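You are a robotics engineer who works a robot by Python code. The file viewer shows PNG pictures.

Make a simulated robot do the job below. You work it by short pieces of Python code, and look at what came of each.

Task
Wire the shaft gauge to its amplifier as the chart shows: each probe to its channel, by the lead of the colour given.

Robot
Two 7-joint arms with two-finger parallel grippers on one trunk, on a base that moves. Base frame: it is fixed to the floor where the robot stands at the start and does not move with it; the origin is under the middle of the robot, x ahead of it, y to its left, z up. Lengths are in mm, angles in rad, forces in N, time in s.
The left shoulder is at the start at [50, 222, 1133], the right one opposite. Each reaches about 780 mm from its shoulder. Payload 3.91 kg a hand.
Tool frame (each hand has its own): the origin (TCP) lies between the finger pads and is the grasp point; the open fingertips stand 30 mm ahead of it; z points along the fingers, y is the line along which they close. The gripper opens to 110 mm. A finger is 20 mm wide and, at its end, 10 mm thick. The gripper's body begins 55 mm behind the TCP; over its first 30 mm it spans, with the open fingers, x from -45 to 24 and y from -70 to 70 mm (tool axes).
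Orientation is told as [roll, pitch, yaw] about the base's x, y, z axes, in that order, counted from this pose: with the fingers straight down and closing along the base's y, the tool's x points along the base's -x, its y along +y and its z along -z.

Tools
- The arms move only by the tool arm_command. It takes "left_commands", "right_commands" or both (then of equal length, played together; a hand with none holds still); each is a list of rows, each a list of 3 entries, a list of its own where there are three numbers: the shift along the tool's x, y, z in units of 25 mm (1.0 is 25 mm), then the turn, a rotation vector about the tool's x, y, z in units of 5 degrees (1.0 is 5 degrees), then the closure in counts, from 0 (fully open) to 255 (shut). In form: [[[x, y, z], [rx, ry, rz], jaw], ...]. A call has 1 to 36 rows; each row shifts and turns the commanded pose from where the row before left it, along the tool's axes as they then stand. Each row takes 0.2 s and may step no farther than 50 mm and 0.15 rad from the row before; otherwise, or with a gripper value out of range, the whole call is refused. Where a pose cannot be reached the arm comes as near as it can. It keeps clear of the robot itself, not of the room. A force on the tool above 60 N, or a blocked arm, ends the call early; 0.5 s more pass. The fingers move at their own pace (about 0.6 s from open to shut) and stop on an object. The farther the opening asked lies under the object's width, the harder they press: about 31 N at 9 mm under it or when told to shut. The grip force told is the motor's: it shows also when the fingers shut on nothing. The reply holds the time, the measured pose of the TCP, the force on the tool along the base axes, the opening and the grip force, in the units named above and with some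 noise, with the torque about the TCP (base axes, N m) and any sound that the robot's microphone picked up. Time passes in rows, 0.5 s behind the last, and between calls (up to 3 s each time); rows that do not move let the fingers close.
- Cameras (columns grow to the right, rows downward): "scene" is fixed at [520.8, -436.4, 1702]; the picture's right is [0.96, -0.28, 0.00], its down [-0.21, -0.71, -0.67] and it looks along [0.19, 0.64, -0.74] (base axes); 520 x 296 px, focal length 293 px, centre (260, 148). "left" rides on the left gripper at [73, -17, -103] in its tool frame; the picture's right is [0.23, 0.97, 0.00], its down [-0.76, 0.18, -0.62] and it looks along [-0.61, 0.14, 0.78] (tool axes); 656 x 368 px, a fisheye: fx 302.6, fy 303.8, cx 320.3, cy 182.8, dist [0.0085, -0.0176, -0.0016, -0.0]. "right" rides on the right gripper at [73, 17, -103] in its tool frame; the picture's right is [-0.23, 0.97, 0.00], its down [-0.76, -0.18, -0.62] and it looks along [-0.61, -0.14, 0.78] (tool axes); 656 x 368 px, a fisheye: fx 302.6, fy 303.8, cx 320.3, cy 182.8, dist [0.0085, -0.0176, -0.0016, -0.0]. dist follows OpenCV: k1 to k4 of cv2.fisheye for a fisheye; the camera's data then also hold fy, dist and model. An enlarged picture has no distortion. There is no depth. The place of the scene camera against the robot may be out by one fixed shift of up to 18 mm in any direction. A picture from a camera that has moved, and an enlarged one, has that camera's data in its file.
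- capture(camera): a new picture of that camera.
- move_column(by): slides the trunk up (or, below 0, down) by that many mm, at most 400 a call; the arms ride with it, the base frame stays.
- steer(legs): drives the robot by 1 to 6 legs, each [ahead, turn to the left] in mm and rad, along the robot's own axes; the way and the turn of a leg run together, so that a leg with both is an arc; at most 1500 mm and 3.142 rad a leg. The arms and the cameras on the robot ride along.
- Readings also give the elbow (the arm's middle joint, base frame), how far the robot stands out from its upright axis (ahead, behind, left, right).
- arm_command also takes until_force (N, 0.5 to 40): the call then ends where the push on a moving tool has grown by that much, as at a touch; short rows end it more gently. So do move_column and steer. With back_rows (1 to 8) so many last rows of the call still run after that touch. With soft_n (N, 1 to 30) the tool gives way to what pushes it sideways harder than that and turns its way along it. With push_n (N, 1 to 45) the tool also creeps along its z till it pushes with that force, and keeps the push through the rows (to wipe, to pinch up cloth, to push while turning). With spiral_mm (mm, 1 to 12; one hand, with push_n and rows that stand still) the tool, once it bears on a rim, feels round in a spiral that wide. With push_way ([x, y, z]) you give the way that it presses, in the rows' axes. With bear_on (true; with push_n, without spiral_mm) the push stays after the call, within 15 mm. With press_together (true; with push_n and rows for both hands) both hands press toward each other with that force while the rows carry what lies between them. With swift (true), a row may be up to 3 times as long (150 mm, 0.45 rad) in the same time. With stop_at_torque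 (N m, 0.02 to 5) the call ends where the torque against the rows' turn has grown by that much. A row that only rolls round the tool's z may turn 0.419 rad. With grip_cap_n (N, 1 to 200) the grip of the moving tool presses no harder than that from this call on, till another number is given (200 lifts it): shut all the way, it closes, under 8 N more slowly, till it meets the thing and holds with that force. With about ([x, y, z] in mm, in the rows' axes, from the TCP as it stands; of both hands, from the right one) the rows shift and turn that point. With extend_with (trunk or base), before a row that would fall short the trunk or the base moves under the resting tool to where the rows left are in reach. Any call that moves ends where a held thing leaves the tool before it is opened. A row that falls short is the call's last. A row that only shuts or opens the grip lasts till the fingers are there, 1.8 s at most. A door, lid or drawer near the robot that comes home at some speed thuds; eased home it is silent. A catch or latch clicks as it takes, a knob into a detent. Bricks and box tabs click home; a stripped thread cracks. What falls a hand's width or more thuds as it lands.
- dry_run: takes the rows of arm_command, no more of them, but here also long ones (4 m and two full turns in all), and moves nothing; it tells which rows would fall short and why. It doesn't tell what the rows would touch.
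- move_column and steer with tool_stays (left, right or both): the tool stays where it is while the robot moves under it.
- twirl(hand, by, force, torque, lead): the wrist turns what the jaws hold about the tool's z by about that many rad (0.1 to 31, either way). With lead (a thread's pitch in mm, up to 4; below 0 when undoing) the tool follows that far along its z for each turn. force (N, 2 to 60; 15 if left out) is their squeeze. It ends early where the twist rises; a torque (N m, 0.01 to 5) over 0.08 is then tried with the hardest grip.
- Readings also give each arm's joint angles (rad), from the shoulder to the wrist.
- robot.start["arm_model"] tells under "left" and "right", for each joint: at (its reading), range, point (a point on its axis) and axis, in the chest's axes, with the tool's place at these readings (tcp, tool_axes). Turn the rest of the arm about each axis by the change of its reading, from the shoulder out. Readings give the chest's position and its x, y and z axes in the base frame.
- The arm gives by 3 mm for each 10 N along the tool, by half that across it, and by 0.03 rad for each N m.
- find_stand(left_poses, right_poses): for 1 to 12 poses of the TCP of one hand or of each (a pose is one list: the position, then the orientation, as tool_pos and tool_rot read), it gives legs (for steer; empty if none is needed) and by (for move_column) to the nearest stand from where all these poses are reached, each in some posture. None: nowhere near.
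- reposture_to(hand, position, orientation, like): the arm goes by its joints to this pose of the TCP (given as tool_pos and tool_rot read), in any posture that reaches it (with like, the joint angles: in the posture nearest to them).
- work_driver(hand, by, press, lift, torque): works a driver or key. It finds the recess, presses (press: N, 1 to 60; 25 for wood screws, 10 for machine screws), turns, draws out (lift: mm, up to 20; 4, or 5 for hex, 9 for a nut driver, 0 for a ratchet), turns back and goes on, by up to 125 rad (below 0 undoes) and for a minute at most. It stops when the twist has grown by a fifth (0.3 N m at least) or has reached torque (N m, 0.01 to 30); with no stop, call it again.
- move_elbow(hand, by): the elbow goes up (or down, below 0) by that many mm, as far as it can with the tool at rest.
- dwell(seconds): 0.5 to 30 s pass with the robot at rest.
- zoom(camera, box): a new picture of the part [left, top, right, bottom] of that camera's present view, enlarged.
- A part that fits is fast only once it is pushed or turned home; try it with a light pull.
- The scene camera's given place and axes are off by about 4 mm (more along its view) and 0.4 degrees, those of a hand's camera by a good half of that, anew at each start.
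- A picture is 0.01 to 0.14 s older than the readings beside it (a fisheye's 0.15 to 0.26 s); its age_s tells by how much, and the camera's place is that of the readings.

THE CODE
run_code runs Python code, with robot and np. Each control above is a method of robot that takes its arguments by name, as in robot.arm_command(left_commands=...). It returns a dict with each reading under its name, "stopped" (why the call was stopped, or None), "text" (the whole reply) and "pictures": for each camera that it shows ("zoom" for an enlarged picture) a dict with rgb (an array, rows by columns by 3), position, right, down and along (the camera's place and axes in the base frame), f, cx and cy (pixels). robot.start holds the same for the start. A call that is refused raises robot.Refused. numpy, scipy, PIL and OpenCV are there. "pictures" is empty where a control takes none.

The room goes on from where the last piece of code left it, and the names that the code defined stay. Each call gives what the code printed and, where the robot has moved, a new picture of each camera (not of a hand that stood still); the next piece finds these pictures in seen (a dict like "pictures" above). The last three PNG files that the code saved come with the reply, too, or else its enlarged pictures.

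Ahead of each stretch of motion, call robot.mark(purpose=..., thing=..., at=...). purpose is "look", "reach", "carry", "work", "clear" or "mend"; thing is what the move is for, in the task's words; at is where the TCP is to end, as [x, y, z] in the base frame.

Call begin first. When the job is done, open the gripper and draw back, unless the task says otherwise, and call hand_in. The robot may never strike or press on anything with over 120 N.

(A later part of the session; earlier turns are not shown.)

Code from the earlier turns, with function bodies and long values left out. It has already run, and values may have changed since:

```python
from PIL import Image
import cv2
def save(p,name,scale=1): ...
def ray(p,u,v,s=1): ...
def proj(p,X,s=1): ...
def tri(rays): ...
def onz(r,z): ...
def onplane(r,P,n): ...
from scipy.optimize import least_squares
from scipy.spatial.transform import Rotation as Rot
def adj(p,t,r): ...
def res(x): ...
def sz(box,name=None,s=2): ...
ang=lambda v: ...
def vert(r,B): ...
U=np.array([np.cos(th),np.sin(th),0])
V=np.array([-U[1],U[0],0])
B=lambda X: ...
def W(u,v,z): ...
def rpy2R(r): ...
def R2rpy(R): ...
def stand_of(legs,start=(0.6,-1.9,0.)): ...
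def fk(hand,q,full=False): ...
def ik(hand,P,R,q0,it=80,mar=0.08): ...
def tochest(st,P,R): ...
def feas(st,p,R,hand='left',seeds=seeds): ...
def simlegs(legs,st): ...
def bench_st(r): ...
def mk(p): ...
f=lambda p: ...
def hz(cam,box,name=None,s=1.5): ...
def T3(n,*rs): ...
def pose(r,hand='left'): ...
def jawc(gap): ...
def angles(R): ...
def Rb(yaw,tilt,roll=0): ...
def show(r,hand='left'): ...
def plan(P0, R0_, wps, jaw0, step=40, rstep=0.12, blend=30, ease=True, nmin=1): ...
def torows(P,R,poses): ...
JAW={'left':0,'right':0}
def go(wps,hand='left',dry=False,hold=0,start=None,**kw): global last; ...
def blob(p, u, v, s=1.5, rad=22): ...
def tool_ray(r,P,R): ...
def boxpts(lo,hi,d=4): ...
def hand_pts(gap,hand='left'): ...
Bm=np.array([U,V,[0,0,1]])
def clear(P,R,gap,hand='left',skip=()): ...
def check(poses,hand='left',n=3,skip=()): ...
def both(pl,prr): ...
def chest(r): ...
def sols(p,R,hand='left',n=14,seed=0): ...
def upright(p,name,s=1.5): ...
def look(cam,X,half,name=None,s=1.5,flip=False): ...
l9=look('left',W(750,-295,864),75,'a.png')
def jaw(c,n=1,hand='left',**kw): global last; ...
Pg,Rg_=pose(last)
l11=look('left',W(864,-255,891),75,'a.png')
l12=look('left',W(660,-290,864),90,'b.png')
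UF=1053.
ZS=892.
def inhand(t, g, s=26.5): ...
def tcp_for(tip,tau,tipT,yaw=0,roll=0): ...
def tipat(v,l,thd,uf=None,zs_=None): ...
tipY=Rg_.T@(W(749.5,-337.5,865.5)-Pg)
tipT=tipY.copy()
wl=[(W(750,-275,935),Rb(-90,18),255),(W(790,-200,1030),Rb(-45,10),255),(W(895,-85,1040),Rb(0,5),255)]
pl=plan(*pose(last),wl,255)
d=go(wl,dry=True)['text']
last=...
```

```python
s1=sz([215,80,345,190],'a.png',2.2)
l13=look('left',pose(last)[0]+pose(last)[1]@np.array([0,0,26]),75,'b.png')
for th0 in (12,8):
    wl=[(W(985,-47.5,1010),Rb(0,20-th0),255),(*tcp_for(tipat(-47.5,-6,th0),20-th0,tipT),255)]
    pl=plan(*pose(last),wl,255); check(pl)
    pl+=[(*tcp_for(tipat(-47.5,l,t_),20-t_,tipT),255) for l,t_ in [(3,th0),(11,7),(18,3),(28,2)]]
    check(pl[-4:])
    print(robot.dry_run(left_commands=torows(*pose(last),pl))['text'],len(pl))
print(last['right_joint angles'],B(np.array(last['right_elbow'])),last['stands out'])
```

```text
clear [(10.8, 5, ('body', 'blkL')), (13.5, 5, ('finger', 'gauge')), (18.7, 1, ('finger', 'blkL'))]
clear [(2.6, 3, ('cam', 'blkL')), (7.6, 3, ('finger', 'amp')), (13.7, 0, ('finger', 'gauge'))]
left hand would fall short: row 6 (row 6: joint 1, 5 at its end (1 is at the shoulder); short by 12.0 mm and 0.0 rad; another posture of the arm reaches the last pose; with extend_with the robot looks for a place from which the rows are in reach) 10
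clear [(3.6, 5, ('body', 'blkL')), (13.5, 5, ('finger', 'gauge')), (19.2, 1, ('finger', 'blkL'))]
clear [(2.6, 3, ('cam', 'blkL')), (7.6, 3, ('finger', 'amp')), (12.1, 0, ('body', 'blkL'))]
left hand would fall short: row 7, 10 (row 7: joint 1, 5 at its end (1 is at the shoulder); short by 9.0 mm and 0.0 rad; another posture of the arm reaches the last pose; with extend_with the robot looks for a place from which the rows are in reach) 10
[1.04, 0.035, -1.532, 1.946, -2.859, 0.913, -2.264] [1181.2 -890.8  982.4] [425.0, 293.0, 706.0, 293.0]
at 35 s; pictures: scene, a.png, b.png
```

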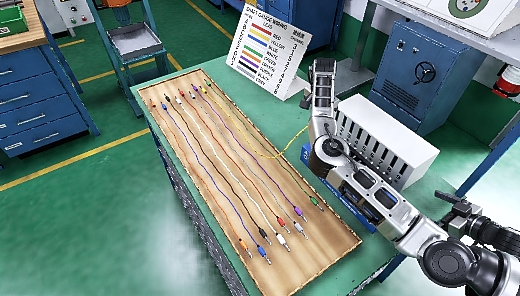

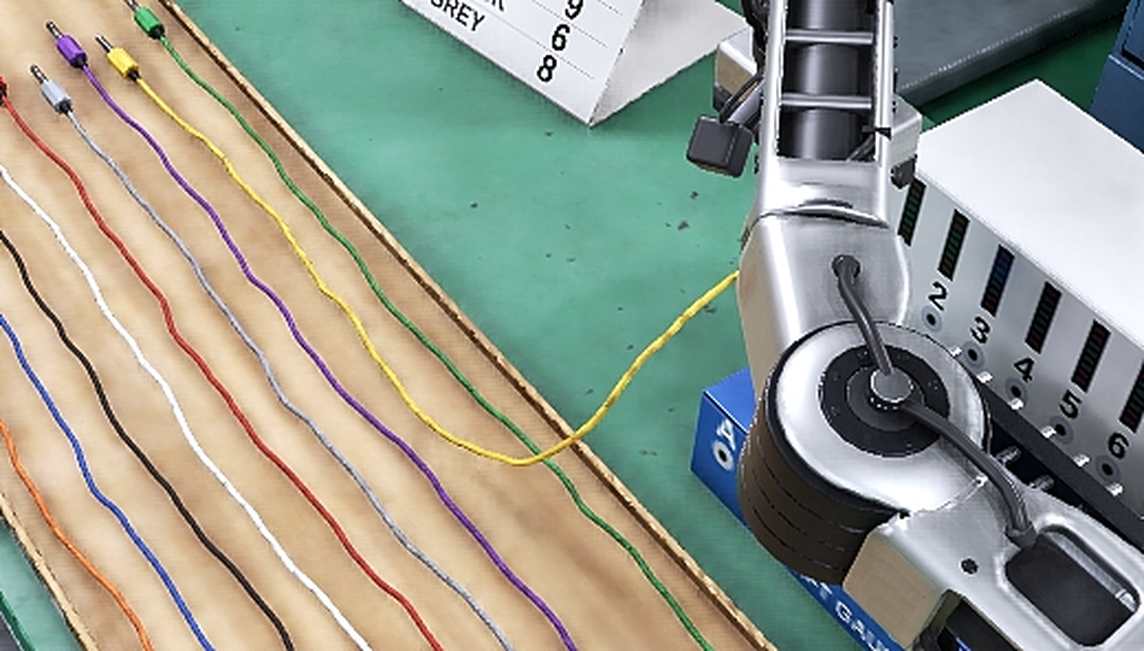

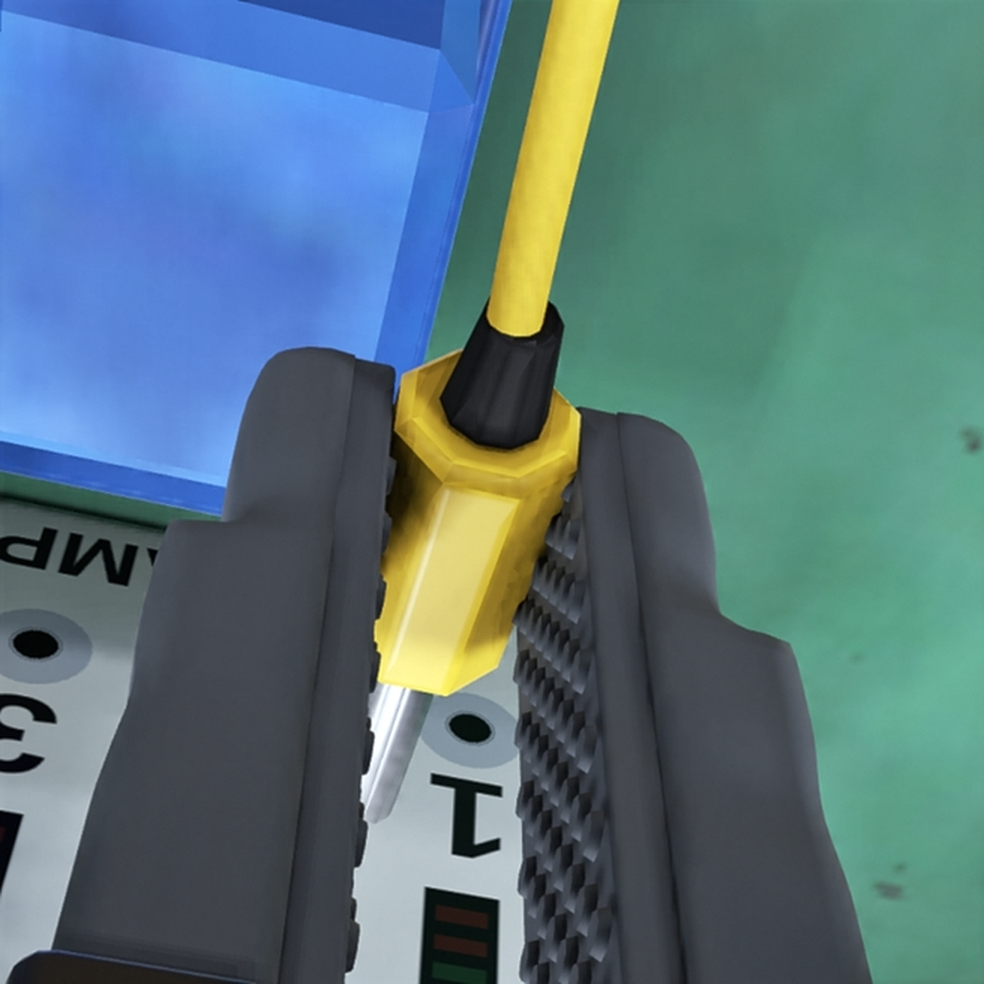

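```python
def ikb(Pw,R,seed,hand='left',mar=0.03):
    c,Rc=chest(last); q,e,er,pts=ik(hand,Rc.T@(Pw-c),Rc.T@R,seed,it=50,mar=mar); return q,e,er,B(Rc@pts[3]+c)
qn=np.array(last['left_joint angles'])
Pt,Rt=W(950,-47.5,1045),Rb(0,12)
for seed in ([1.0,1.2,-0.8,0.8,1.5,-1.5,-0.9],[0.6,1.3,-0.4,0.8,1.5,-1.5,-0.9],[1.4,1.2,-1.2,0.8,1.5,-1.5,-0.9]):
    q,e,er,el=ikb(Pt,Rt,seed); print(np.round(q,2).tolist(),e,el)
    c,Rc=chest(last)
    print([np.round(B(Rc@fk('left',qn+(q-qn)*a)[0]+c)).tolist() for a in np.linspace(0,1,7)])
for l,t_ in [(-6,12),(3,12),(11,7),(28,2)]:
    q,e,er,el=ikb(*tcp_for(tipat(-47.5,l,t_),20-t_,tipT),[1.0,1.2,-0.8,0.8,1.5,-1.5,-0.9]); print(l,np.round(q,2).tolist(),round(e,1),el)
```

```text
[1.61, 1.23, -1.1, 0.69, 1.35, -1.78, -0.96] 2.898457019905882e-13 [ 777.9 -289.7 1146.5]
[[924.0, -73.0, 1039.0], [857.0, -51.0, 1044.0], [819.0, -45.0, 1019.0], [820.0, -47.0, 987.0], [856.0, -50.0, 972.0], [907.0, -51.0, 989.0], [950.0, -47.0, 1045.0]]
[1.52, 1.22, -0.92, 0.69, 1.25, -1.81, -0.96] 1.1718571004216928e-13 [ 782.2 -289.5 1139.5]
[[924.0, -73.0, 1039.0], [856.0, -50.0, 1046.0], [817.0, -43.0, 1023.0], [816.0, -44.0, 992.0], [851.0, -48.0, 975.0], [903.0, -49.0, 991.0], [950.0, -47.0, 1045.0]]
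[1.72, 1.25, -1.31, 0.69, 1.46, -1.74, -0.95] 2.842170943040401e-14 [ 773.8 -290.2 1154.9]
[[924.0, -73.0, 1039.0], [857.0, -52.0, 1041.0], [820.0, -47.0, 1014.0], [825.0, -50.0, 981.0], [862.0, -54.0, 966.0], [912.0, -54.0, 986.0], [950.0, -47.0, 1045.0]]
-6 [1.31, 1.07, -1.0, 0.55, 1.33, -1.56, -0.96] 0.0 [ 822.6 -294.4 1103.3]
3 [1.33, 1.03, -0.99, 0.5, 1.3, -1.56, -0.97] 0.0 [ 834.7 -296.4 1103.8]
11 [1.26, 1.07, -0.93, 0.56, 1.37, -1.5, -0.97] 0.0 [ 820.8 -294.9 1096.4]
28 [1.21, 1.07, -0.87, 0.56, 1.41, -1.45, -0.98] 0.0 [ 820.5 -295.7 1090.3]
at 35 s; pictures: none, as the robot has not moved
```

```python
def selfmotion(q,hand='left',n=60,sgn=1,h=0.06):
    P,R=fk(hand,q); q=q.copy(); out=[]; prev=None
    for i in range(n):
        for _ in range(4):
            p,Rt_,pts,axs=fk(hand,q,True); J=np.r_[np.cross(axs,p-pts).T/300,axs.T]
            q=q+np.linalg.pinv(J)@np.r_[(P-p)/300,Rot.from_matrix(R@Rt_.T).as_rotvec()]
        nv=np.linalg.svd(J)[2][-1]
        if prev is None: nv*=sgn*np.sign(nv[0])
        elif nv@prev<0: nv=-nv
        prev=nv; out.append((q.copy(),pts[3])); q=q+h*nv
    return out
for sg in (1,-1):
    for q,el in selfmotion(qn,sgn=sg)[::6]: print(np.round(q,2).tolist(),B(Rc@el+c))
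    print()
qT=ikb(Pt,Rt,[1.0,1.2,-0.8,0.8,1.5,-1.5,-0.9])[0]
for q,el in selfmotion(qT,sgn=-1,n=80)[::6]:
    pth=np.array([B(Rc@fk('left',qn+(q-qn)*a)[0]+c) for a in np.linspace(0,1,9)])
    print(np.round(q,2).tolist(),B(Rc@el+c),pth.min(0),pth.max(0))
```

```text
[-0.85, 1.8, 0.96, 0.95, 1.7, -1.68, -0.83] [ 731.3 -296.5 1179. ]
[-0.67, 1.84, 0.68, 0.95, 1.81, -1.62, -0.84] [ 731.2 -299.2 1193.7]
[-0.54, 1.9, 0.4, 0.95, 1.96, -1.55, -0.86] [ 734.  -303.4 1212.6]
[-0.47, 1.99, 0.14, 0.95, 2.16, -1.46, -0.91] [ 742.  -309.7 1235.4]
[-0.46, 2.1, -0.09, 0.95, 2.39, -1.37, -0.98] [ 756.8 -317.7 1258.2]
[-0.5, 2.22, -0.28, 0.95, 2.64, -1.3, -1.08] [ 777.7 -326.4 1277. ]
[-0.57, 2.32, -0.46, 0.95, 2.9, -1.26, -1.2] [ 802.8 -335.1 1289.6]
[-0.65, 2.42, -0.63, 0.95, 3.16, -1.25, -1.32] [ 830.3 -343.1 1295.3]
[-0.74, 2.51, -0.8, 0.95, 3.42, -1.26, -1.44] [ 858.8 -349.9 1293.6]
[-0.85, 2.58, -0.97, 0.95, 3.68, -1.31, -1.55] [ 886.7 -355.3 1284.6]

[-0.85, 1.8, 0.96, 0.95, 1.7, -1.68, -0.83] [ 731.3 -296.5 1179. ]
[-1.04, 1.78, 1.25, 0.95, 1.61, -1.73, -0.82] [ 732.7 -294.7 1167.3]
[-1.25, 1.77, 1.53, 0.95, 1.53, -1.77, -0.82] [ 734.9 -293.4 1157. ]
[-1.45, 1.77, 1.81, 0.95, 1.45, -1.81, -0.83] [ 738.  -292.3 1147.1]
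[-1.65, 1.79, 2.09, 0.95, 1.36, -1.86, -0.83] [ 742.4 -291.4 1136.6]
[-1.83, 1.82, 2.37, 0.95, 1.25, -1.91, -0.85] [ 748.9 -290.8 1124.6]
[-1.98, 1.88, 2.65, 0.95, 1.1, -1.98, -0.88] [ 759.3 -290.8 1110.2]
[-2.07, 1.96, 2.91, 0.95, 0.9, -2.05, -0.93] [ 775.2 -291.9 1094.5]
[-2.1, 2.06, 3.14, 0.95, 0.67, -2.12, -1.02] [ 796.5 -294.7 1080.6]
[-2.08, 2.16, 3.32, 0.95, 0.41, -2.18, -1.12] [ 820.7 -299.1 1071.5]

[1.61, 1.23, -1.1, 0.69, 1.35, -1.78, -0.96] [ 777.9 -289.7 1146.5] [815.2 -73.  972.9] [ 950.   -44.6 1046. ]
[1.48, 1.2, -0.81, 0.69, 1.19, -1.83, -0.97] [ 785.4 -289.5 1135.2] [810.9 -73.  978.5] [ 950.   -41.8 1048.1]
[1.37, 1.15, -0.54, 0.69, 1.0, -1.89, -1.0] [ 795.9 -290.1 1124.2] [804.6 -73.  980.9] [ 950.   -38.8 1050.2]
[1.31, 1.09, -0.28, 0.69, 0.78, -1.95, -1.05] [ 809.8 -291.8 1114.4] [795.9 -73.  979.6] [ 950.   -35.3 1052.5]
[1.28, 1.01, -0.04, 0.69, 0.54, -2.0, -1.12] [ 826.5 -294.6 1107.4] [784.1 -73.  975.8] [ 950.   -31.1 1055. ]
[1.29, 0.93, 0.18, 0.69, 0.28, -2.03, -1.2] [ 844.9 -298.6 1104.4] [771.  -73.  970.4] [ 950.   -26.  1057.9]
[1.33, 0.85, 0.38, 0.69, 0.01, -2.04, -1.3] [ 863.6 -303.5 1105.9] [756.9 -73.  963.8] [ 950.   -19.9 1061.3]
[1.38, 0.78, 0.57, 0.69, -0.27, -2.03, -1.39] [ 881.4 -309.  1112. ] [742.1 -73.  956.7] [ 950.   -13.  1065.4]
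[1.46, 0.72, 0.76, 0.69, -0.54, -2.0, -1.48] [ 897.3 -314.8 1122.7] [726.4 -73.  949.1] [ 950.    -5.2 1070.4]
[1.54, 0.66, 0.96, 0.69, -0.81, -1.94, -1.55] [ 910.2 -320.7 1137.6] [709.5 -73.  941.1] [ 950.     3.1 1076.5]
[1.63, 0.62, 1.15, 0.69, -1.08, -1.87, -1.61] [ 918.9 -326.2 1156.1] [690.8 -73.  932.5] [ 950.    11.5 1083.8]
[1.74, 0.59, 1.35, 0.69, -1.35, -1.78, -1.64] [ 922.4 -330.9 1177. ] [669.6 -73.  923. ] [ 950.    19.6 1096.2]
[1.85, 0.58, 1.55, 0.69, -1.61, -1.69, -1.65] [ 920.2 -334.2 1198.5] [645.6 -73.  912.1] [ 950.    26.3 1111.4]
[1.96, 0.58, 1.75, 0.69, -1.87, -1.59, -1.63] [ 912.2 -336.  1219. ] [618.6 -73.  899.5] [ 950.    31.  1128.7]
at 35 s; pictures: none, as the robot has not moved
```

```python
Pt,Rt=W(935,-45,1075),Rb(0,14)
qT,e,er,el=ikb(Pt,Rt,[1.2,1.3,-0.8,0.8,1.3,-1.7,-0.9]); print(np.round(qT,2).tolist(),e,el)
ps=[]
for a in np.linspace(0,1,15):
    p_,R_=fk('left',qn+(qT-qn)*a); ps.append((Rc@p_+c,Rc@R_,226))
print([np.round(B(p[0]+p[1]@tipT)).tolist() for p in ps[::2]]); check(ps)
cl=min(clear(p[0],p[1],13)[0][0] for p in ps)
if e<1 and cl>18:
    last=robot.reposture_to(hand='left',position=Pt.tolist(),orientation=R2rpy(Rt).tolist(),like=qT.tolist()); show(last); print(last['left_joint angles'])
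```

```text
[1.72, 1.24, -1.12, 0.64, 1.32, -1.83, -1.0] 3.290817908495402e-13 [ 774.9 -290.5 1159.1]
[[971.0, -73.0, 1001.0], [911.0, -46.0, 1013.0], [871.0, -35.0, 1000.0], [861.0, -36.0, 976.0], [880.0, -41.0, 958.0], [917.0, -46.0, 959.0], [959.0, -48.0, 988.0], [987.0, -45.0, 1045.0]]
clear [(15.6, 11, ('finger', 'blkL')), (36.4, 10, ('finger', 'gauge')), (49.8, 0, ('finger', 'shaft'))]
at 35 s; pictures: none, as the robot has not moved
```

```python
Pt,Rt=W(925,-35,1075),Rb(0,14)
qT,e,er,el=ikb(Pt,Rt,[1.2,1.3,-0.8,0.8,1.3,-1.7,-0.9]); print(np.round(qT,2).tolist(),e,el)
ps=[]
for a in np.linspace(0,1,15):
    p_,R_=fk('left',qn+(qT-qn)*a); ps.append((Rc@p_+c,Rc@R_,226))
check(ps)
cl=min(clear(p[0],p[1],13)[0][0] for p in ps)
if e<1 and cl>18:
    last=robot.reposture_to(hand='left',position=Pt.tolist(),orientation=R2rpy(Rt).tolist(),like=qT.tolist()); show(last); print(last['left_joint angles'])
    wl=[(W(990,-47.5,1000),Rb(0,8),255),(*tcp_for(tipat(-47.5,-6,12),8,tipT),255)]
    pl=plan(*pose(last),wl,255); check(pl)
    pl+=[(*tcp_for(tipat(-47.5,l,t_),20-t_,tipT),255) for l,t_ in [(3,12),(11,7),(18,3),(28,2)]]
    print(robot.dry_run(left_commands=torows(*pose(last),pl))['text'],len(pl))
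```

```text
[1.75, 1.2, -1.09, 0.52, 1.25, -1.83, -1.08] 4.2685821585665706e-13 [ 785.1 -291.2 1165. ]
clear [(24.2, 12, ('finger', 'blkL')), (30.8, 10, ('finger', 'gauge')), (49.8, 0, ('finger', 'shaft'))]
Traceback (most recent call last):
  File "code40", line 9, in <module>
    last=robot.reposture_to(hand='left',position=Pt.tolist(),orientation=R2rpy(Rt).tolist(),like=qT.tolist()); show(last); print(last['left_joint angles'])
Refused: it found no way there; nothing moved
at 35 s; pictures: scene
```

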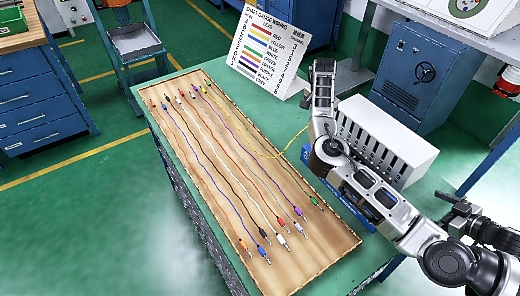

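```python
for tp in [(900,-60,1060),(880,-60,1060),(880,-80,1050),(900,-90,1045),(920,-100,1045),(860,-60,1050)]:
  for seed in ([1.3,1.4,-1.0,0.9,1.5,-1.6,-0.9],[0.7,1.4,-0.4,0.9,1.5,-1.6,-0.9]):
    qT,e,er,el=ikb(W(*tp),Rb(0,10),seed)
    pth=np.array([B(Rc@fk('left',qn+(qT-qn)*a)[0]+c) for a in np.linspace(0,1,15)])
    print(tp,np.round(qT,2).tolist(),round(e,1),el,pth.min(0),pth.max(0))
```

```text
(900, -60, 1060) [1.67, 1.4, -1.19, 0.88, 1.41, -1.84, -0.92] 0.0 [ 729.6 -293.5 1147.4] [ 822.2  -73.  1015. ] [ 923.6  -52.5 1060.1]
(900, -60, 1060) [1.48, 1.38, -0.91, 0.88, 1.32, -1.88, -0.93] 0.0 [ 734.7 -292.5 1138.4] [ 820.8  -73.  1019.6] [ 923.6  -51.7 1060.1]
(880, -60, 1060) [1.63, 1.44, -1.13, 0.9, 1.41, -1.86, -0.94] 0.0 [ 715.9 -295.9 1144.7] [ 819.6  -73.  1026.9] [ 923.6  -53.  1060.1]
(880, -60, 1060) [1.4, 1.42, -0.83, 0.9, 1.33, -1.9, -0.95] 0.0 [ 720.7 -294.8 1136.3] [ 820.1  -73.  1031.6] [ 923.6  -52.5 1060.1]
(880, -80, 1050) [1.41, 1.53, -1.0, 1.08, 1.5, -1.82, -0.84] 0.0 [ 690.8 -302.2 1139.3] [ 837.   -80.  1039.5] [ 923.6  -61.4 1062. ]
(880, -80, 1050) [1.0, 1.51, -0.54, 1.08, 1.45, -1.85, -0.85] 0.0 [ 693.9 -301.2 1132.4] [ 844.   -80.  1039.5] [ 923.6  -62.8 1060.4]
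(900, -90, 1045) [1.4, 1.52, -1.02, 1.14, 1.52, -1.79, -0.78] 0.0 [ 694.1 -301.2 1138.1] [ 846.6  -90.  1034.1] [ 923.6  -63.8 1058.5]
(900, -90, 1045) [1.02, 1.5, -0.58, 1.14, 1.47, -1.83, -0.78] 0.0 [ 697.4 -300.2 1130.1] [ 852.9  -90.  1038.3] [ 923.6  -65.3 1057.1]
(920, -100, 1045) [1.43, 1.5, -1.05, 1.18, 1.53, -1.79, -0.71] 0.0 [ 700.8 -299.3 1137.5] [ 852.8 -100.  1029.8] [ 923.6  -65.6 1056.2]
(920, -100, 1045) [1.1, 1.47, -0.66, 1.18, 1.47, -1.83, -0.72] 0.0 [ 704.7 -298.3 1128.2] [ 857.1 -100.  1033.4] [ 923.6  -66.8 1054.8]
(860, -60, 1050) [1.5, 1.5, -1.04, 0.94, 1.44, -1.84, -0.96] 0.0 [ 698.8 -299.9 1140.4] [ 818.8  -73.  1034.9] [ 923.6  -53.4 1061.4]
(860, -60, 1050) [1.17, 1.48, -0.65, 0.94, 1.37, -1.87, -0.97] 0.0 [ 702.8 -298.8 1132.7] [ 822.3  -73.  1039.5] [ 923.6  -53.4 1061.4]
at 35 s; pictures: none, as the robot has not moved
```

```python
Pt,Rt=W(900,-80,1048),Rb(0,10)
qT,e,er,el=ikb(Pt,Rt,[0.9,1.4,-0.6,0.9,1.5,-1.6,-0.9]); print(np.round(qT,2).tolist(),e,el)
ps=[]
for a in np.linspace(0,1,15):
    p_,R_=fk('left',qn+(qT-qn)*a); ps.append((Rc@p_+c,Rc@R_,226))
check(ps); print(min((p[0]+p[1]@tipT)[2] for p in ps))
last=robot.reposture_to(hand='left',position=Pt.tolist(),orientation=R2rpy(Rt).tolist(),like=qT.tolist()); show(last); print(last['left_joint angles'])
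wl=[(W(960,-47.5,1030),Rb(0,8),255),(W(995,-47.5,980),Rb(0,8),255),(*tcp_for(tipat(-47.5,-6,12),8,tipT),255)]
pl=plan(*pose(last),wl,255); check(pl)
pl+=[(*tcp_for(tipat(-47.5,l,t_),20-t_,tipT),255) for l,t_ in [(3,12),(11,7),(18,3),(28,2)]]
print(robot.dry_run(left_commands=torows(*pose(last),pl))['text'],len(pl))
```

```text
[1.26, 1.47, -0.8, 1.06, 1.44, -1.84, -0.82] 2.3437142008433856e-13 [ 707.3 -297.7 1132.7]
clear [(29.7, 0, ('finger', 'blkL')), (49.8, 0, ('finger', 'shaft')), (69.7, 0, ('finger', 'bar'))]
998.0667315570201
t 39.1 P [ 901.5  -79.  1048.8] ang [ 0.1 10.1 -0.1] F [-0.1 -0.6  0.2] gap 12.7 grip 31.3 stopped None chest z 1135.2
[1.131, 1.456, -0.646, 1.061, 1.412, -1.85, -0.824]
clear [(10.8, 6, ('body', 'blkL')), (13.5, 6, ('finger', 'gauge')), (24.7, 2, ('finger', 'blkL'))]
every row is in reach 11
at 39 s; pictures: scene, left
```

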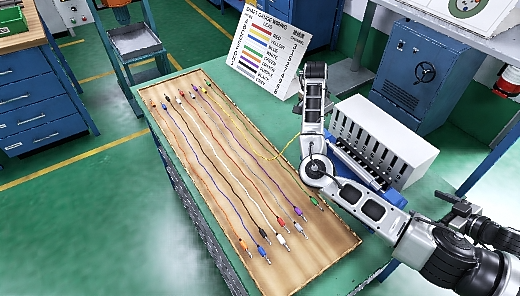

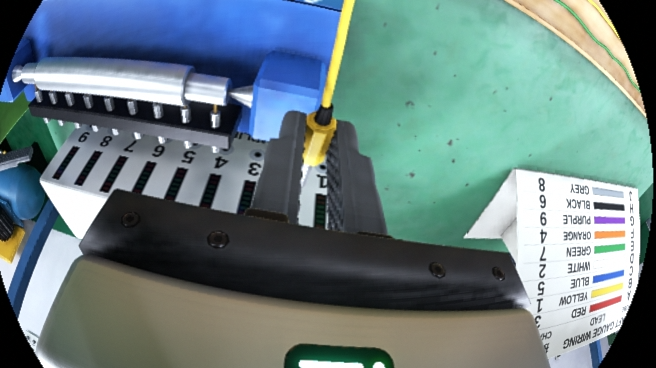

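```python
for n,uv in {1:(470,727),3:(36,644)}.items(): print(n,B(onplane(ray(l13,*blob(l13,*uv),1.5),W(UF,0,0),U)))
go(wl,hold=2,step=30); print(last['left_joint angles'])
def tipnow(): 
    P,R=pose(last); return B(P+R@tipT)
print('tip',tipnow())
la=look('left',W(UF,-47.5,ZS),50,'a.png')
ra=look('right',W(1030,-47.5,905),40,'b.png',flip=True)
print('left: tip',proj(la,W(*tipnow()),1.5),'hole',proj(la,W(UF,-47.5,ZS),1.5)); print('right: tip',proj(ra,W(*tipnow()),1.5),'hole',proj(ra,W(UF,-47.5,ZS),1.5))
```

```text
1 [1053.   -47.9  890.8]
3 [1053.  -124.3  890.4]
t 41.2 P [995.3 -51.5 927.8] ang [ 0.   8.1 -0.2] F [1.3 2.1 3.8] gap 12.7 grip 31.1 stopped None chest z 1134.7
    ["left joints allow a turn about the tool's z of: [1.92, -4.014]"]
[1.204, 1.063, -0.754, 0.599, 1.178, -1.611, -0.953]
tip [1044.3  -51.6  892.2]
left: tip [460.7 392.9] hole [496.9 488.1]
right: tip [606.2 529.8] hole [657.1 518.1]
at 41 s; pictures: scene, left, a.png, b.png
```

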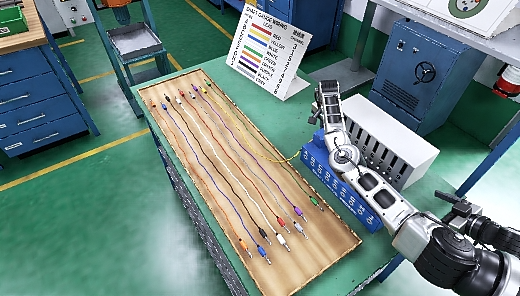

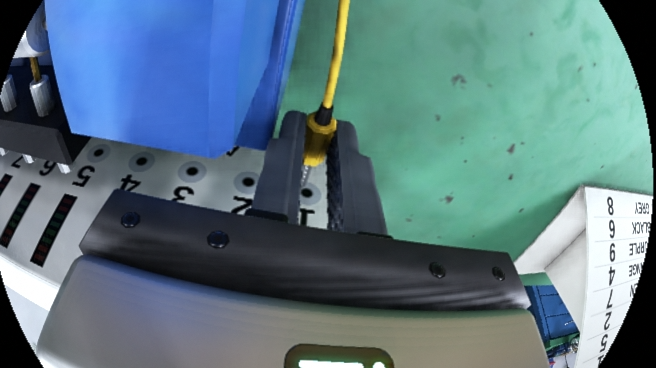

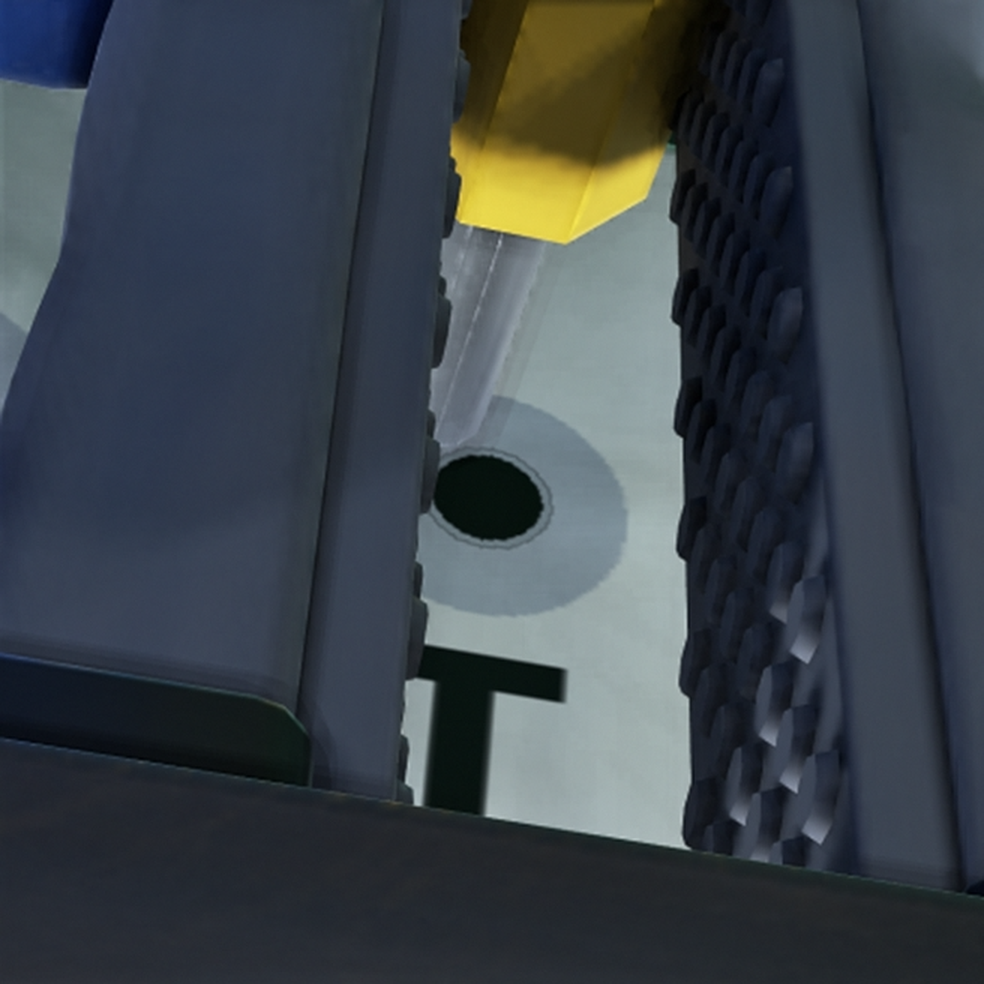

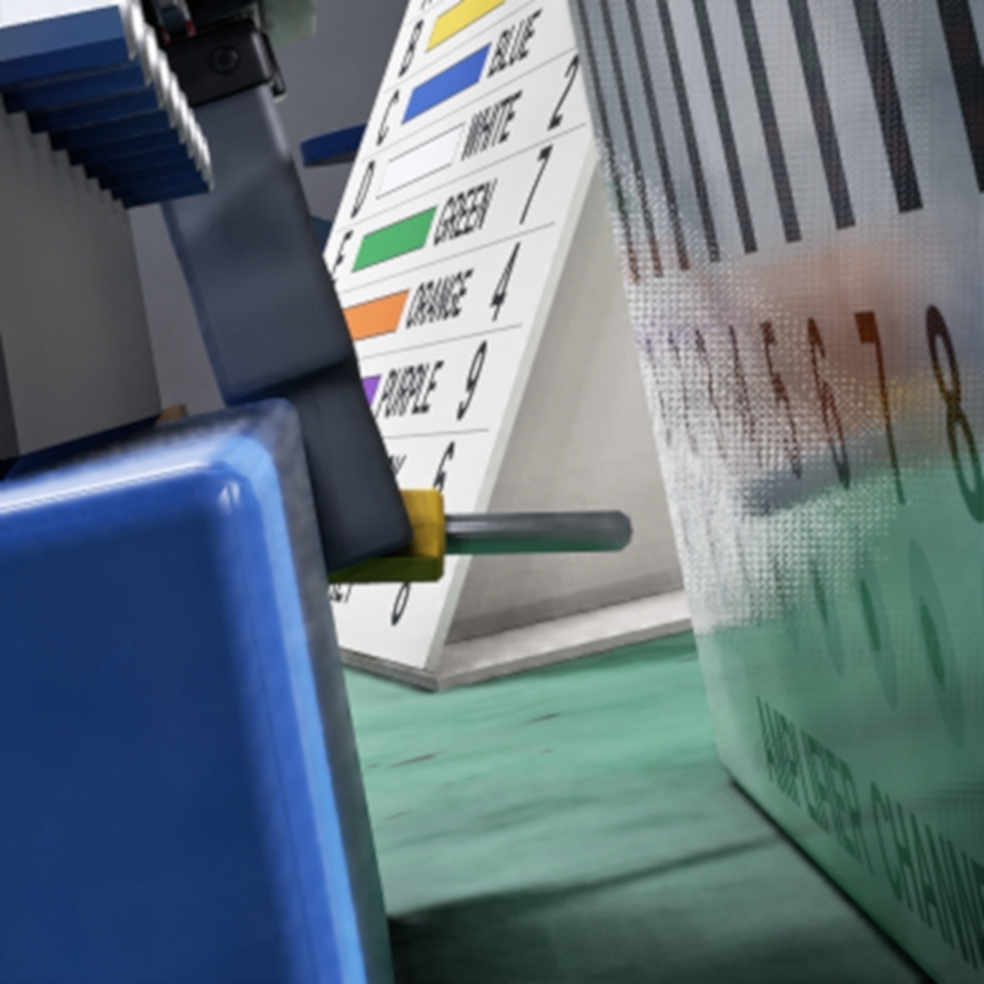

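```python
rb=look('right',W(1040,-300,890),45,'a.png',flip=True)
for i in range(4,9): print(i+1,proj(rb,W(UF,-47.5-38*i,ZS),1.5))
s1=sz([255,110,345,175],'b.png',2.2)
lb=look('left',W(UF,-150,ZS),70,'c.png')
```

```text
5 [462.8 351.8]
6 [505.3 369.7]
7 [557.5 391.7]
8 [623.2 419.3]
9 [708.2 455.1]
at 41 s; pictures: a.png, b.png, c.png
```

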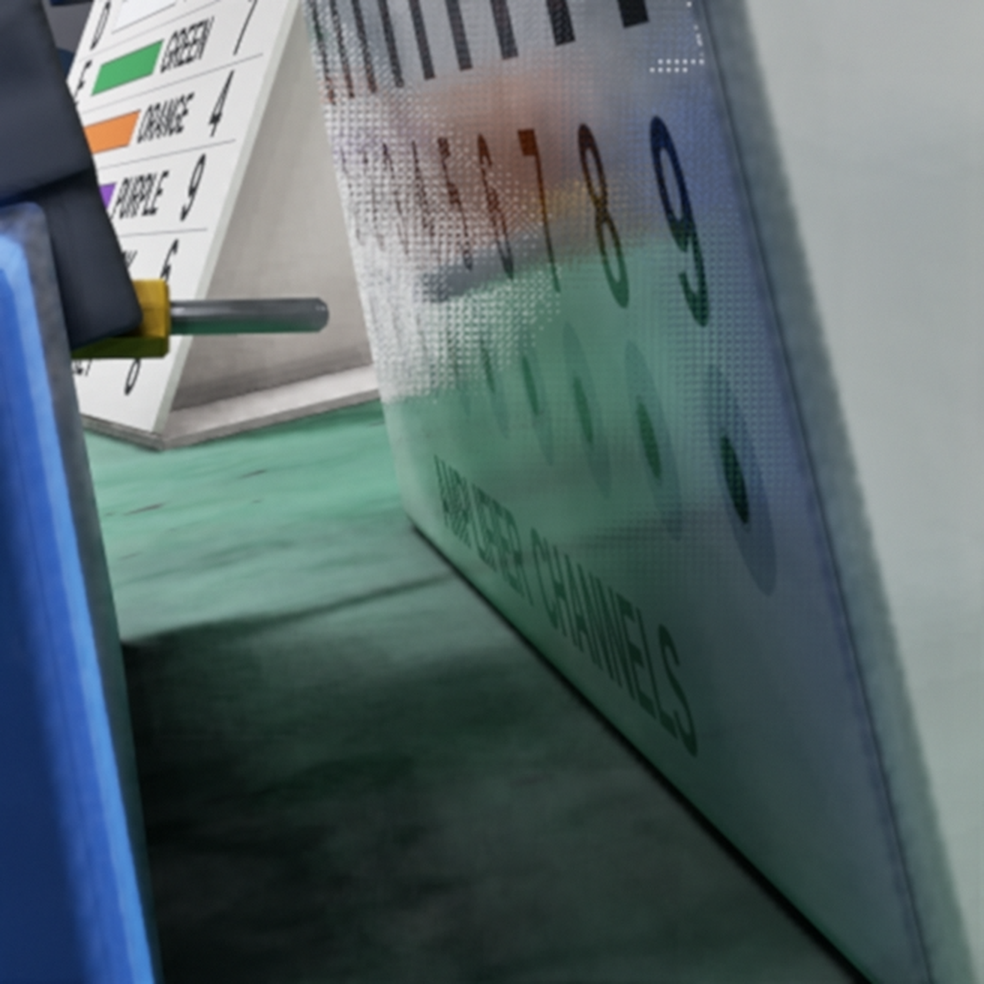

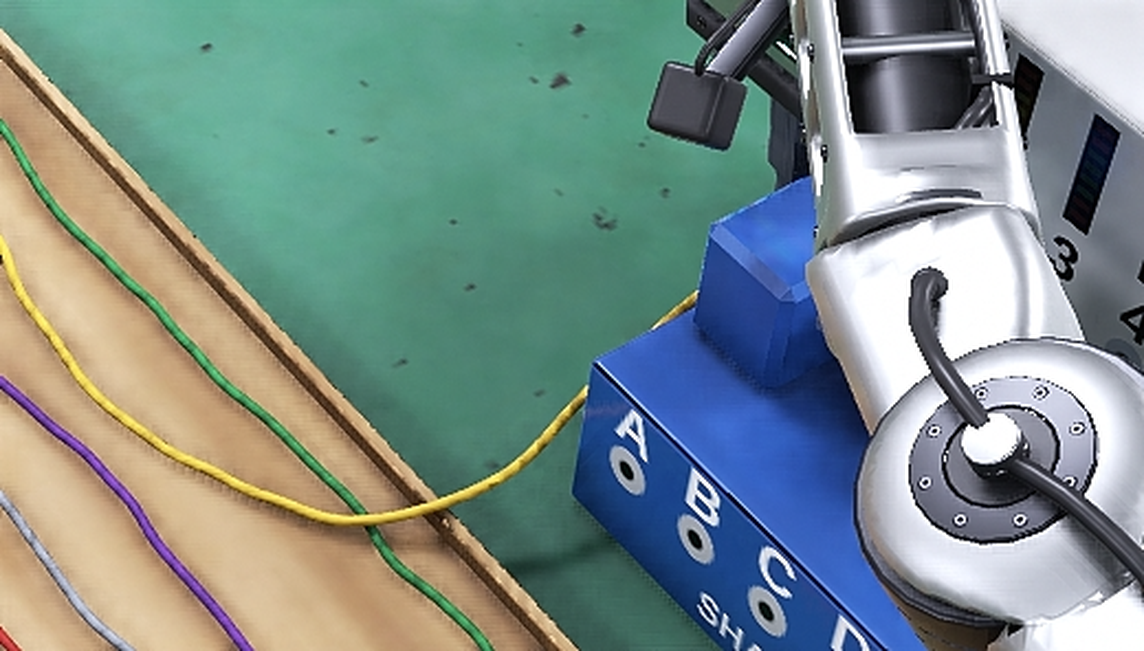

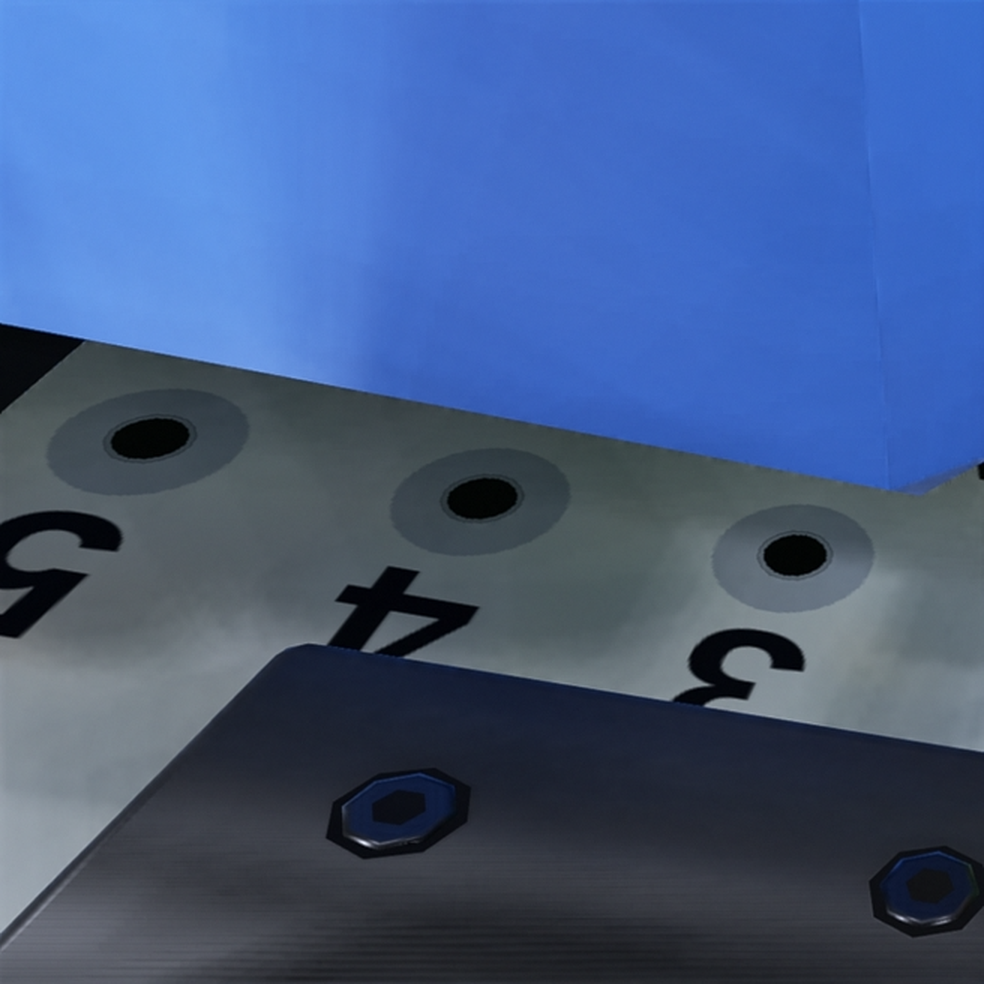

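```python
ob=[(rb,W(UF,-47.5-38*i,891.3),uv) for i,uv in zip(range(4,9),[(488,366),(531,386),(584,409),(650,439),(735,479)])]
def rres(x): return np.r_[np.concatenate([proj(adj(p,x[:3],x[3:]),X,1.5)-uv for p,X,uv in ob])/1.5,x[:3]/2,x[3:]/0.01]
s_=least_squares(rres,np.zeros(6),x_scale=[1,1,1,.003,.003,.003]); RC=(s_.x[:3],s_.x[3:]); print(s_.x.round(4).tolist(),s_.fun[:10])
print('tip by right cam',B(onplane(ray(adj(ra,*RC),631,528,1.5),W(0,-51.6,0),V)),'shoulder',B(onplane(ray(adj(ra,*RC),444,535,1.5),W(0,-51.6,0),V)))
for n,uv in {3:(795,555),4:(482,498),5:(150,438)}.items(): print(n,B(onplane(ray(lb,*blob(lb,*uv,rad=40),1.5),W(UF,0,0),U)))
ZS=891.3
robot.mark(purpose='work',thing='yellow lead into channel 1',at=list(tcp_for(tipat(-47.3,28,0),20,tipT)[0]))
go([(*tcp_for(tipat(-47.3,-2,12),8,tipT),255)],step=4,hold=2)
print('tip',tipnow())
def views(v,l_half=50,r_half=40):
    global la,ra
    la=look('left',W(UF,v,ZS),l_half,'a.png')
    ra=adj(look('right',W(1028,v,908),r_half,None,flip=True),*RC)
    im=np.ascontiguousarray(cv2.resize(np.asarray(ra['rgb'],np.uint8),None,fx=1.5,fy=1.5,interpolation=cv2.INTER_LANCZOS4))
    a=proj(ra,W(UF,v,ZS+4),1.5).astype(int); b=proj(ra,W(UF,v,ZS-4),1.5).astype(int)
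    cv2.circle(im,tuple(a.tolist()),2,(255,0,0),-1); cv2.circle(im,tuple(b.tolist()),2,(255,0,0),-1)
    for z_ in (860,925): cv2.circle(im,tuple(proj(ra,W(995,v,z_),1.5).astype(int).tolist()),2,(255,0,255),-1)
    Image.fromarray(im).save('b.png')
    print('left: tip',proj(la,W(*tipnow()),1.5),'hole',proj(la,W(UF,v,ZS),1.5),'| right: tip',proj(ra,W(*tipnow()),1.5),'hole',proj(ra,W(UF,v,ZS),1.5))
views(-47.3)
```

```text
[0.1583, 0.026, 1.1288, 0.0019, -0.0011, 0.0078] [ 0.1  0.1  0.  -0.3 -0.3  0.3 -0.2  0.3  0.3 -0.4]
tip by right cam [1044.1  -51.6  893.7] shoulder [1014.9  -51.6  898.9]
3 [1053.  -124.2  892.7]
4 [1053.  -162.4  892.5]
5 [1053.  -200.6  892.3]
t 42.5 P [1002.6  -43.6  927.3] ang [-0.1  7.7  0.4] F [ 1.  -0.2 -0.2] gap 12.7 grip 31.2 stopped None chest z 1134.7
    ["left joints allow a turn about the tool's z of: [1.92, -4.014]"]
tip [1051.4  -43.4  891.4]
left: tip [562.1 486.9] hole [498.9 491.8] | right: tip [689.2 546.8] hole [701.6 546.5]
at 43 s; pictures: scene, left, a.png, b.png
```

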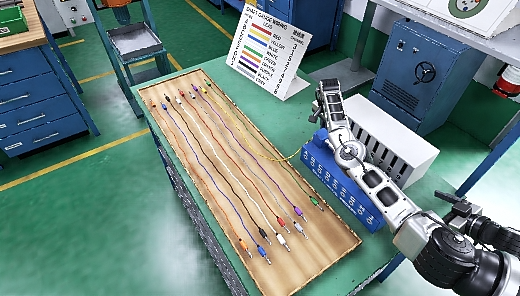

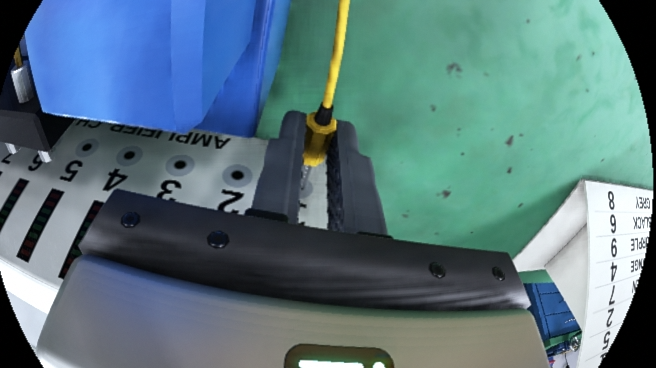

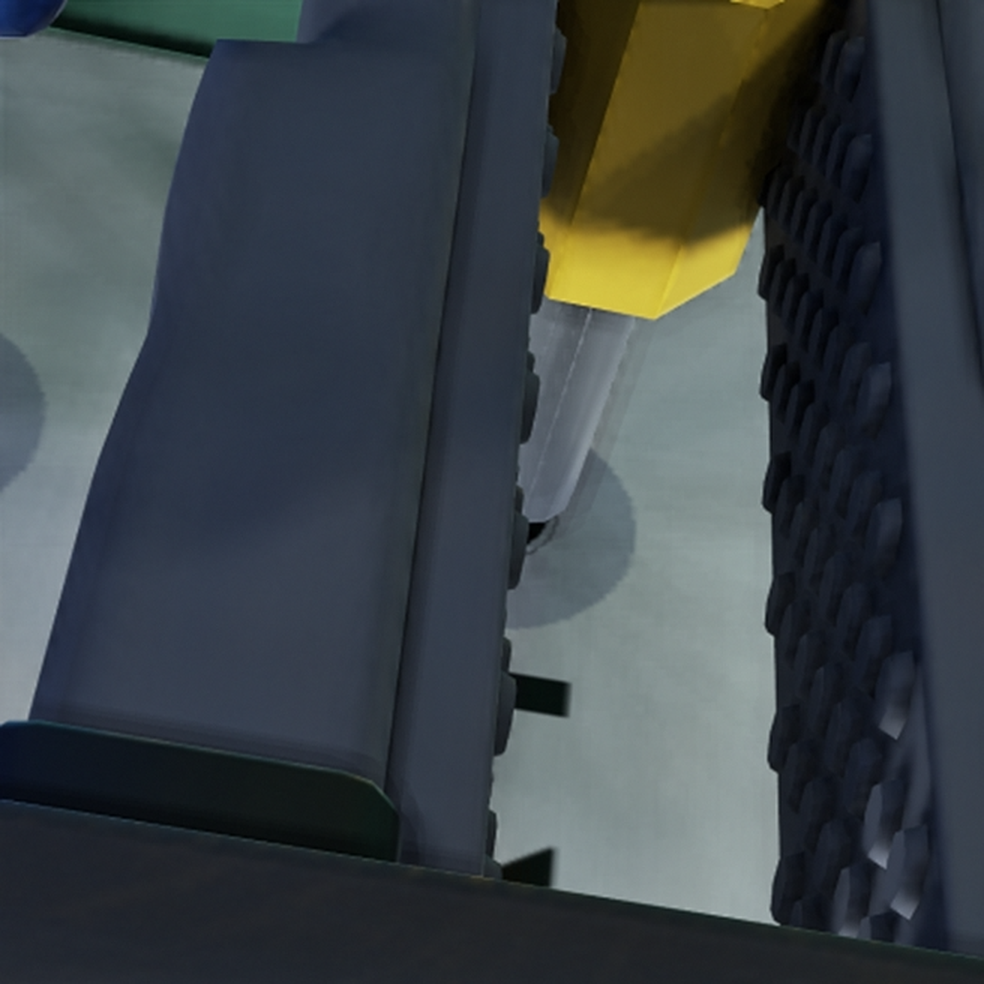

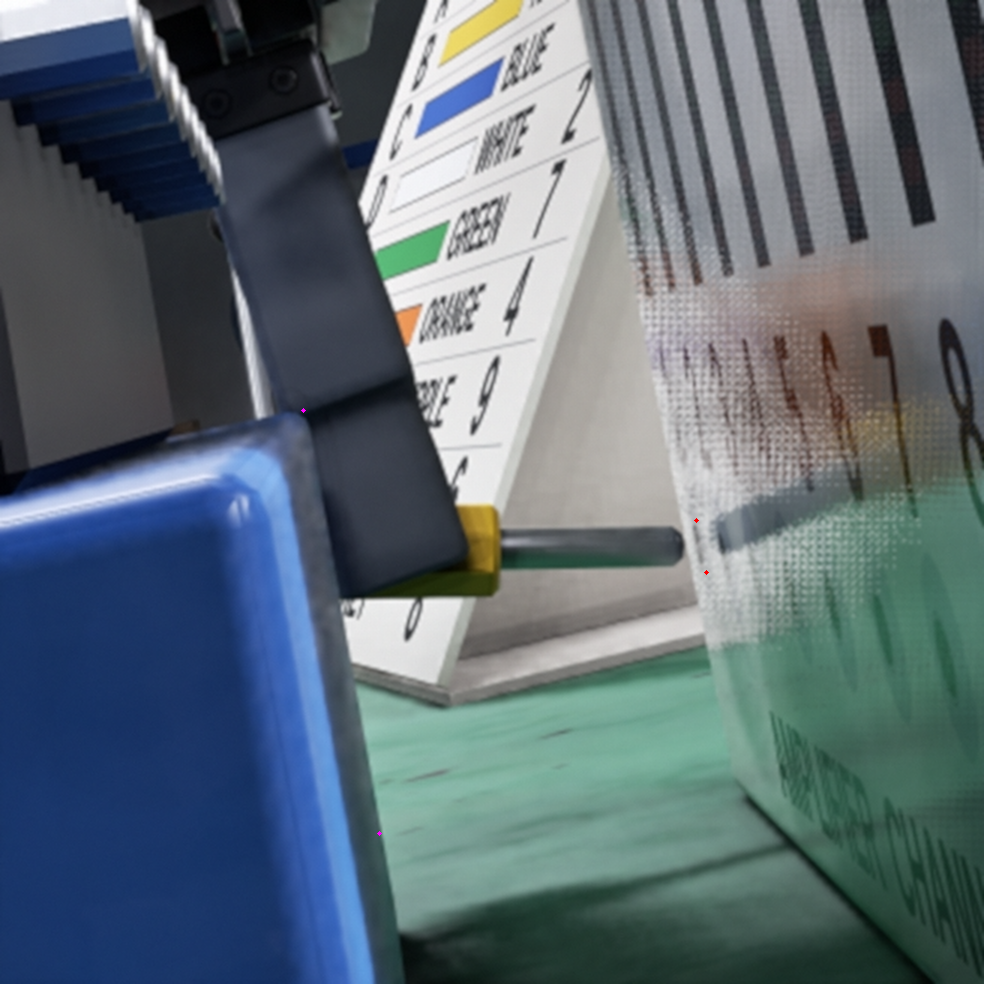

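```python
def nudge(du=0,dv=0,dz=0,dtau=0,n=1,hold=2,about=None,jawc_=None,**kw):
    # relative move of the commanded pose in bench axes; dtau turns about the given tool point (default: pin tip)
    global last
    P,R=pose(last); ab=tipT if about is None else about; poses=[]
    j=JAW['left'] if jawc_ is None else jawc_
    for i in range(1,n+1):
        f_=i/n; Rn=R@Rot.from_euler('y',-np.radians(dtau*f_)).as_matrix()
        poses.append((P+R@ab+W(du,dv,dz)*f_-Rn@ab,Rn,j))
    rows=torows(P,R,poses)+[[[0,0,0],[0,0,0],j]]*hold
    last=robot.arm_command(left_commands=rows,**kw); JAW['left']=j; show(last); print('   tip',tipnow(),'T',np.round(Bm@np.array(last['left_wrist_torque']),2).tolist())
print(angles(Rb(0,8)@Rot.from_euler('y',-np.radians(5)).as_matrix()))
_show=show
def show(r,hand='left'):
    P,R=pose(r,hand); F=np.array(r[hand+'_wrist_force'])
    print('t',r['time'],'P',B(P),'ang',angles(R),'F',B(F),'gap',r[hand+'_finger_gap'],'grip',r[hand+'_grip_force'])
    ex=[l for l in r['text'].split('\n') if not l.startswith(('time','left_','right_','trunk travel','robot x','stands out','chest','left joints allow','right joints allow'))]
    if ex: print('   ',ex)
nudge(dv=-3.0)
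views(-47.3)
```

```text
[-0. 13. -0.]
t 43.2 P [1002.6  -48.7  927.9] ang [-0.1  7.7  0.3] F [ 0.2 -0.7 -0.4] gap 12.7 grip 31.2
   tip [1051.4  -48.5  892. ] T [0.02, 0.0, 0.01]
left: tip [483.8 477.5] hole [498.5 490.2] | right: tip [691.3 545.3] hole [701.5 547.1]
at 43 s; pictures: scene, left, a.png, b.png
```

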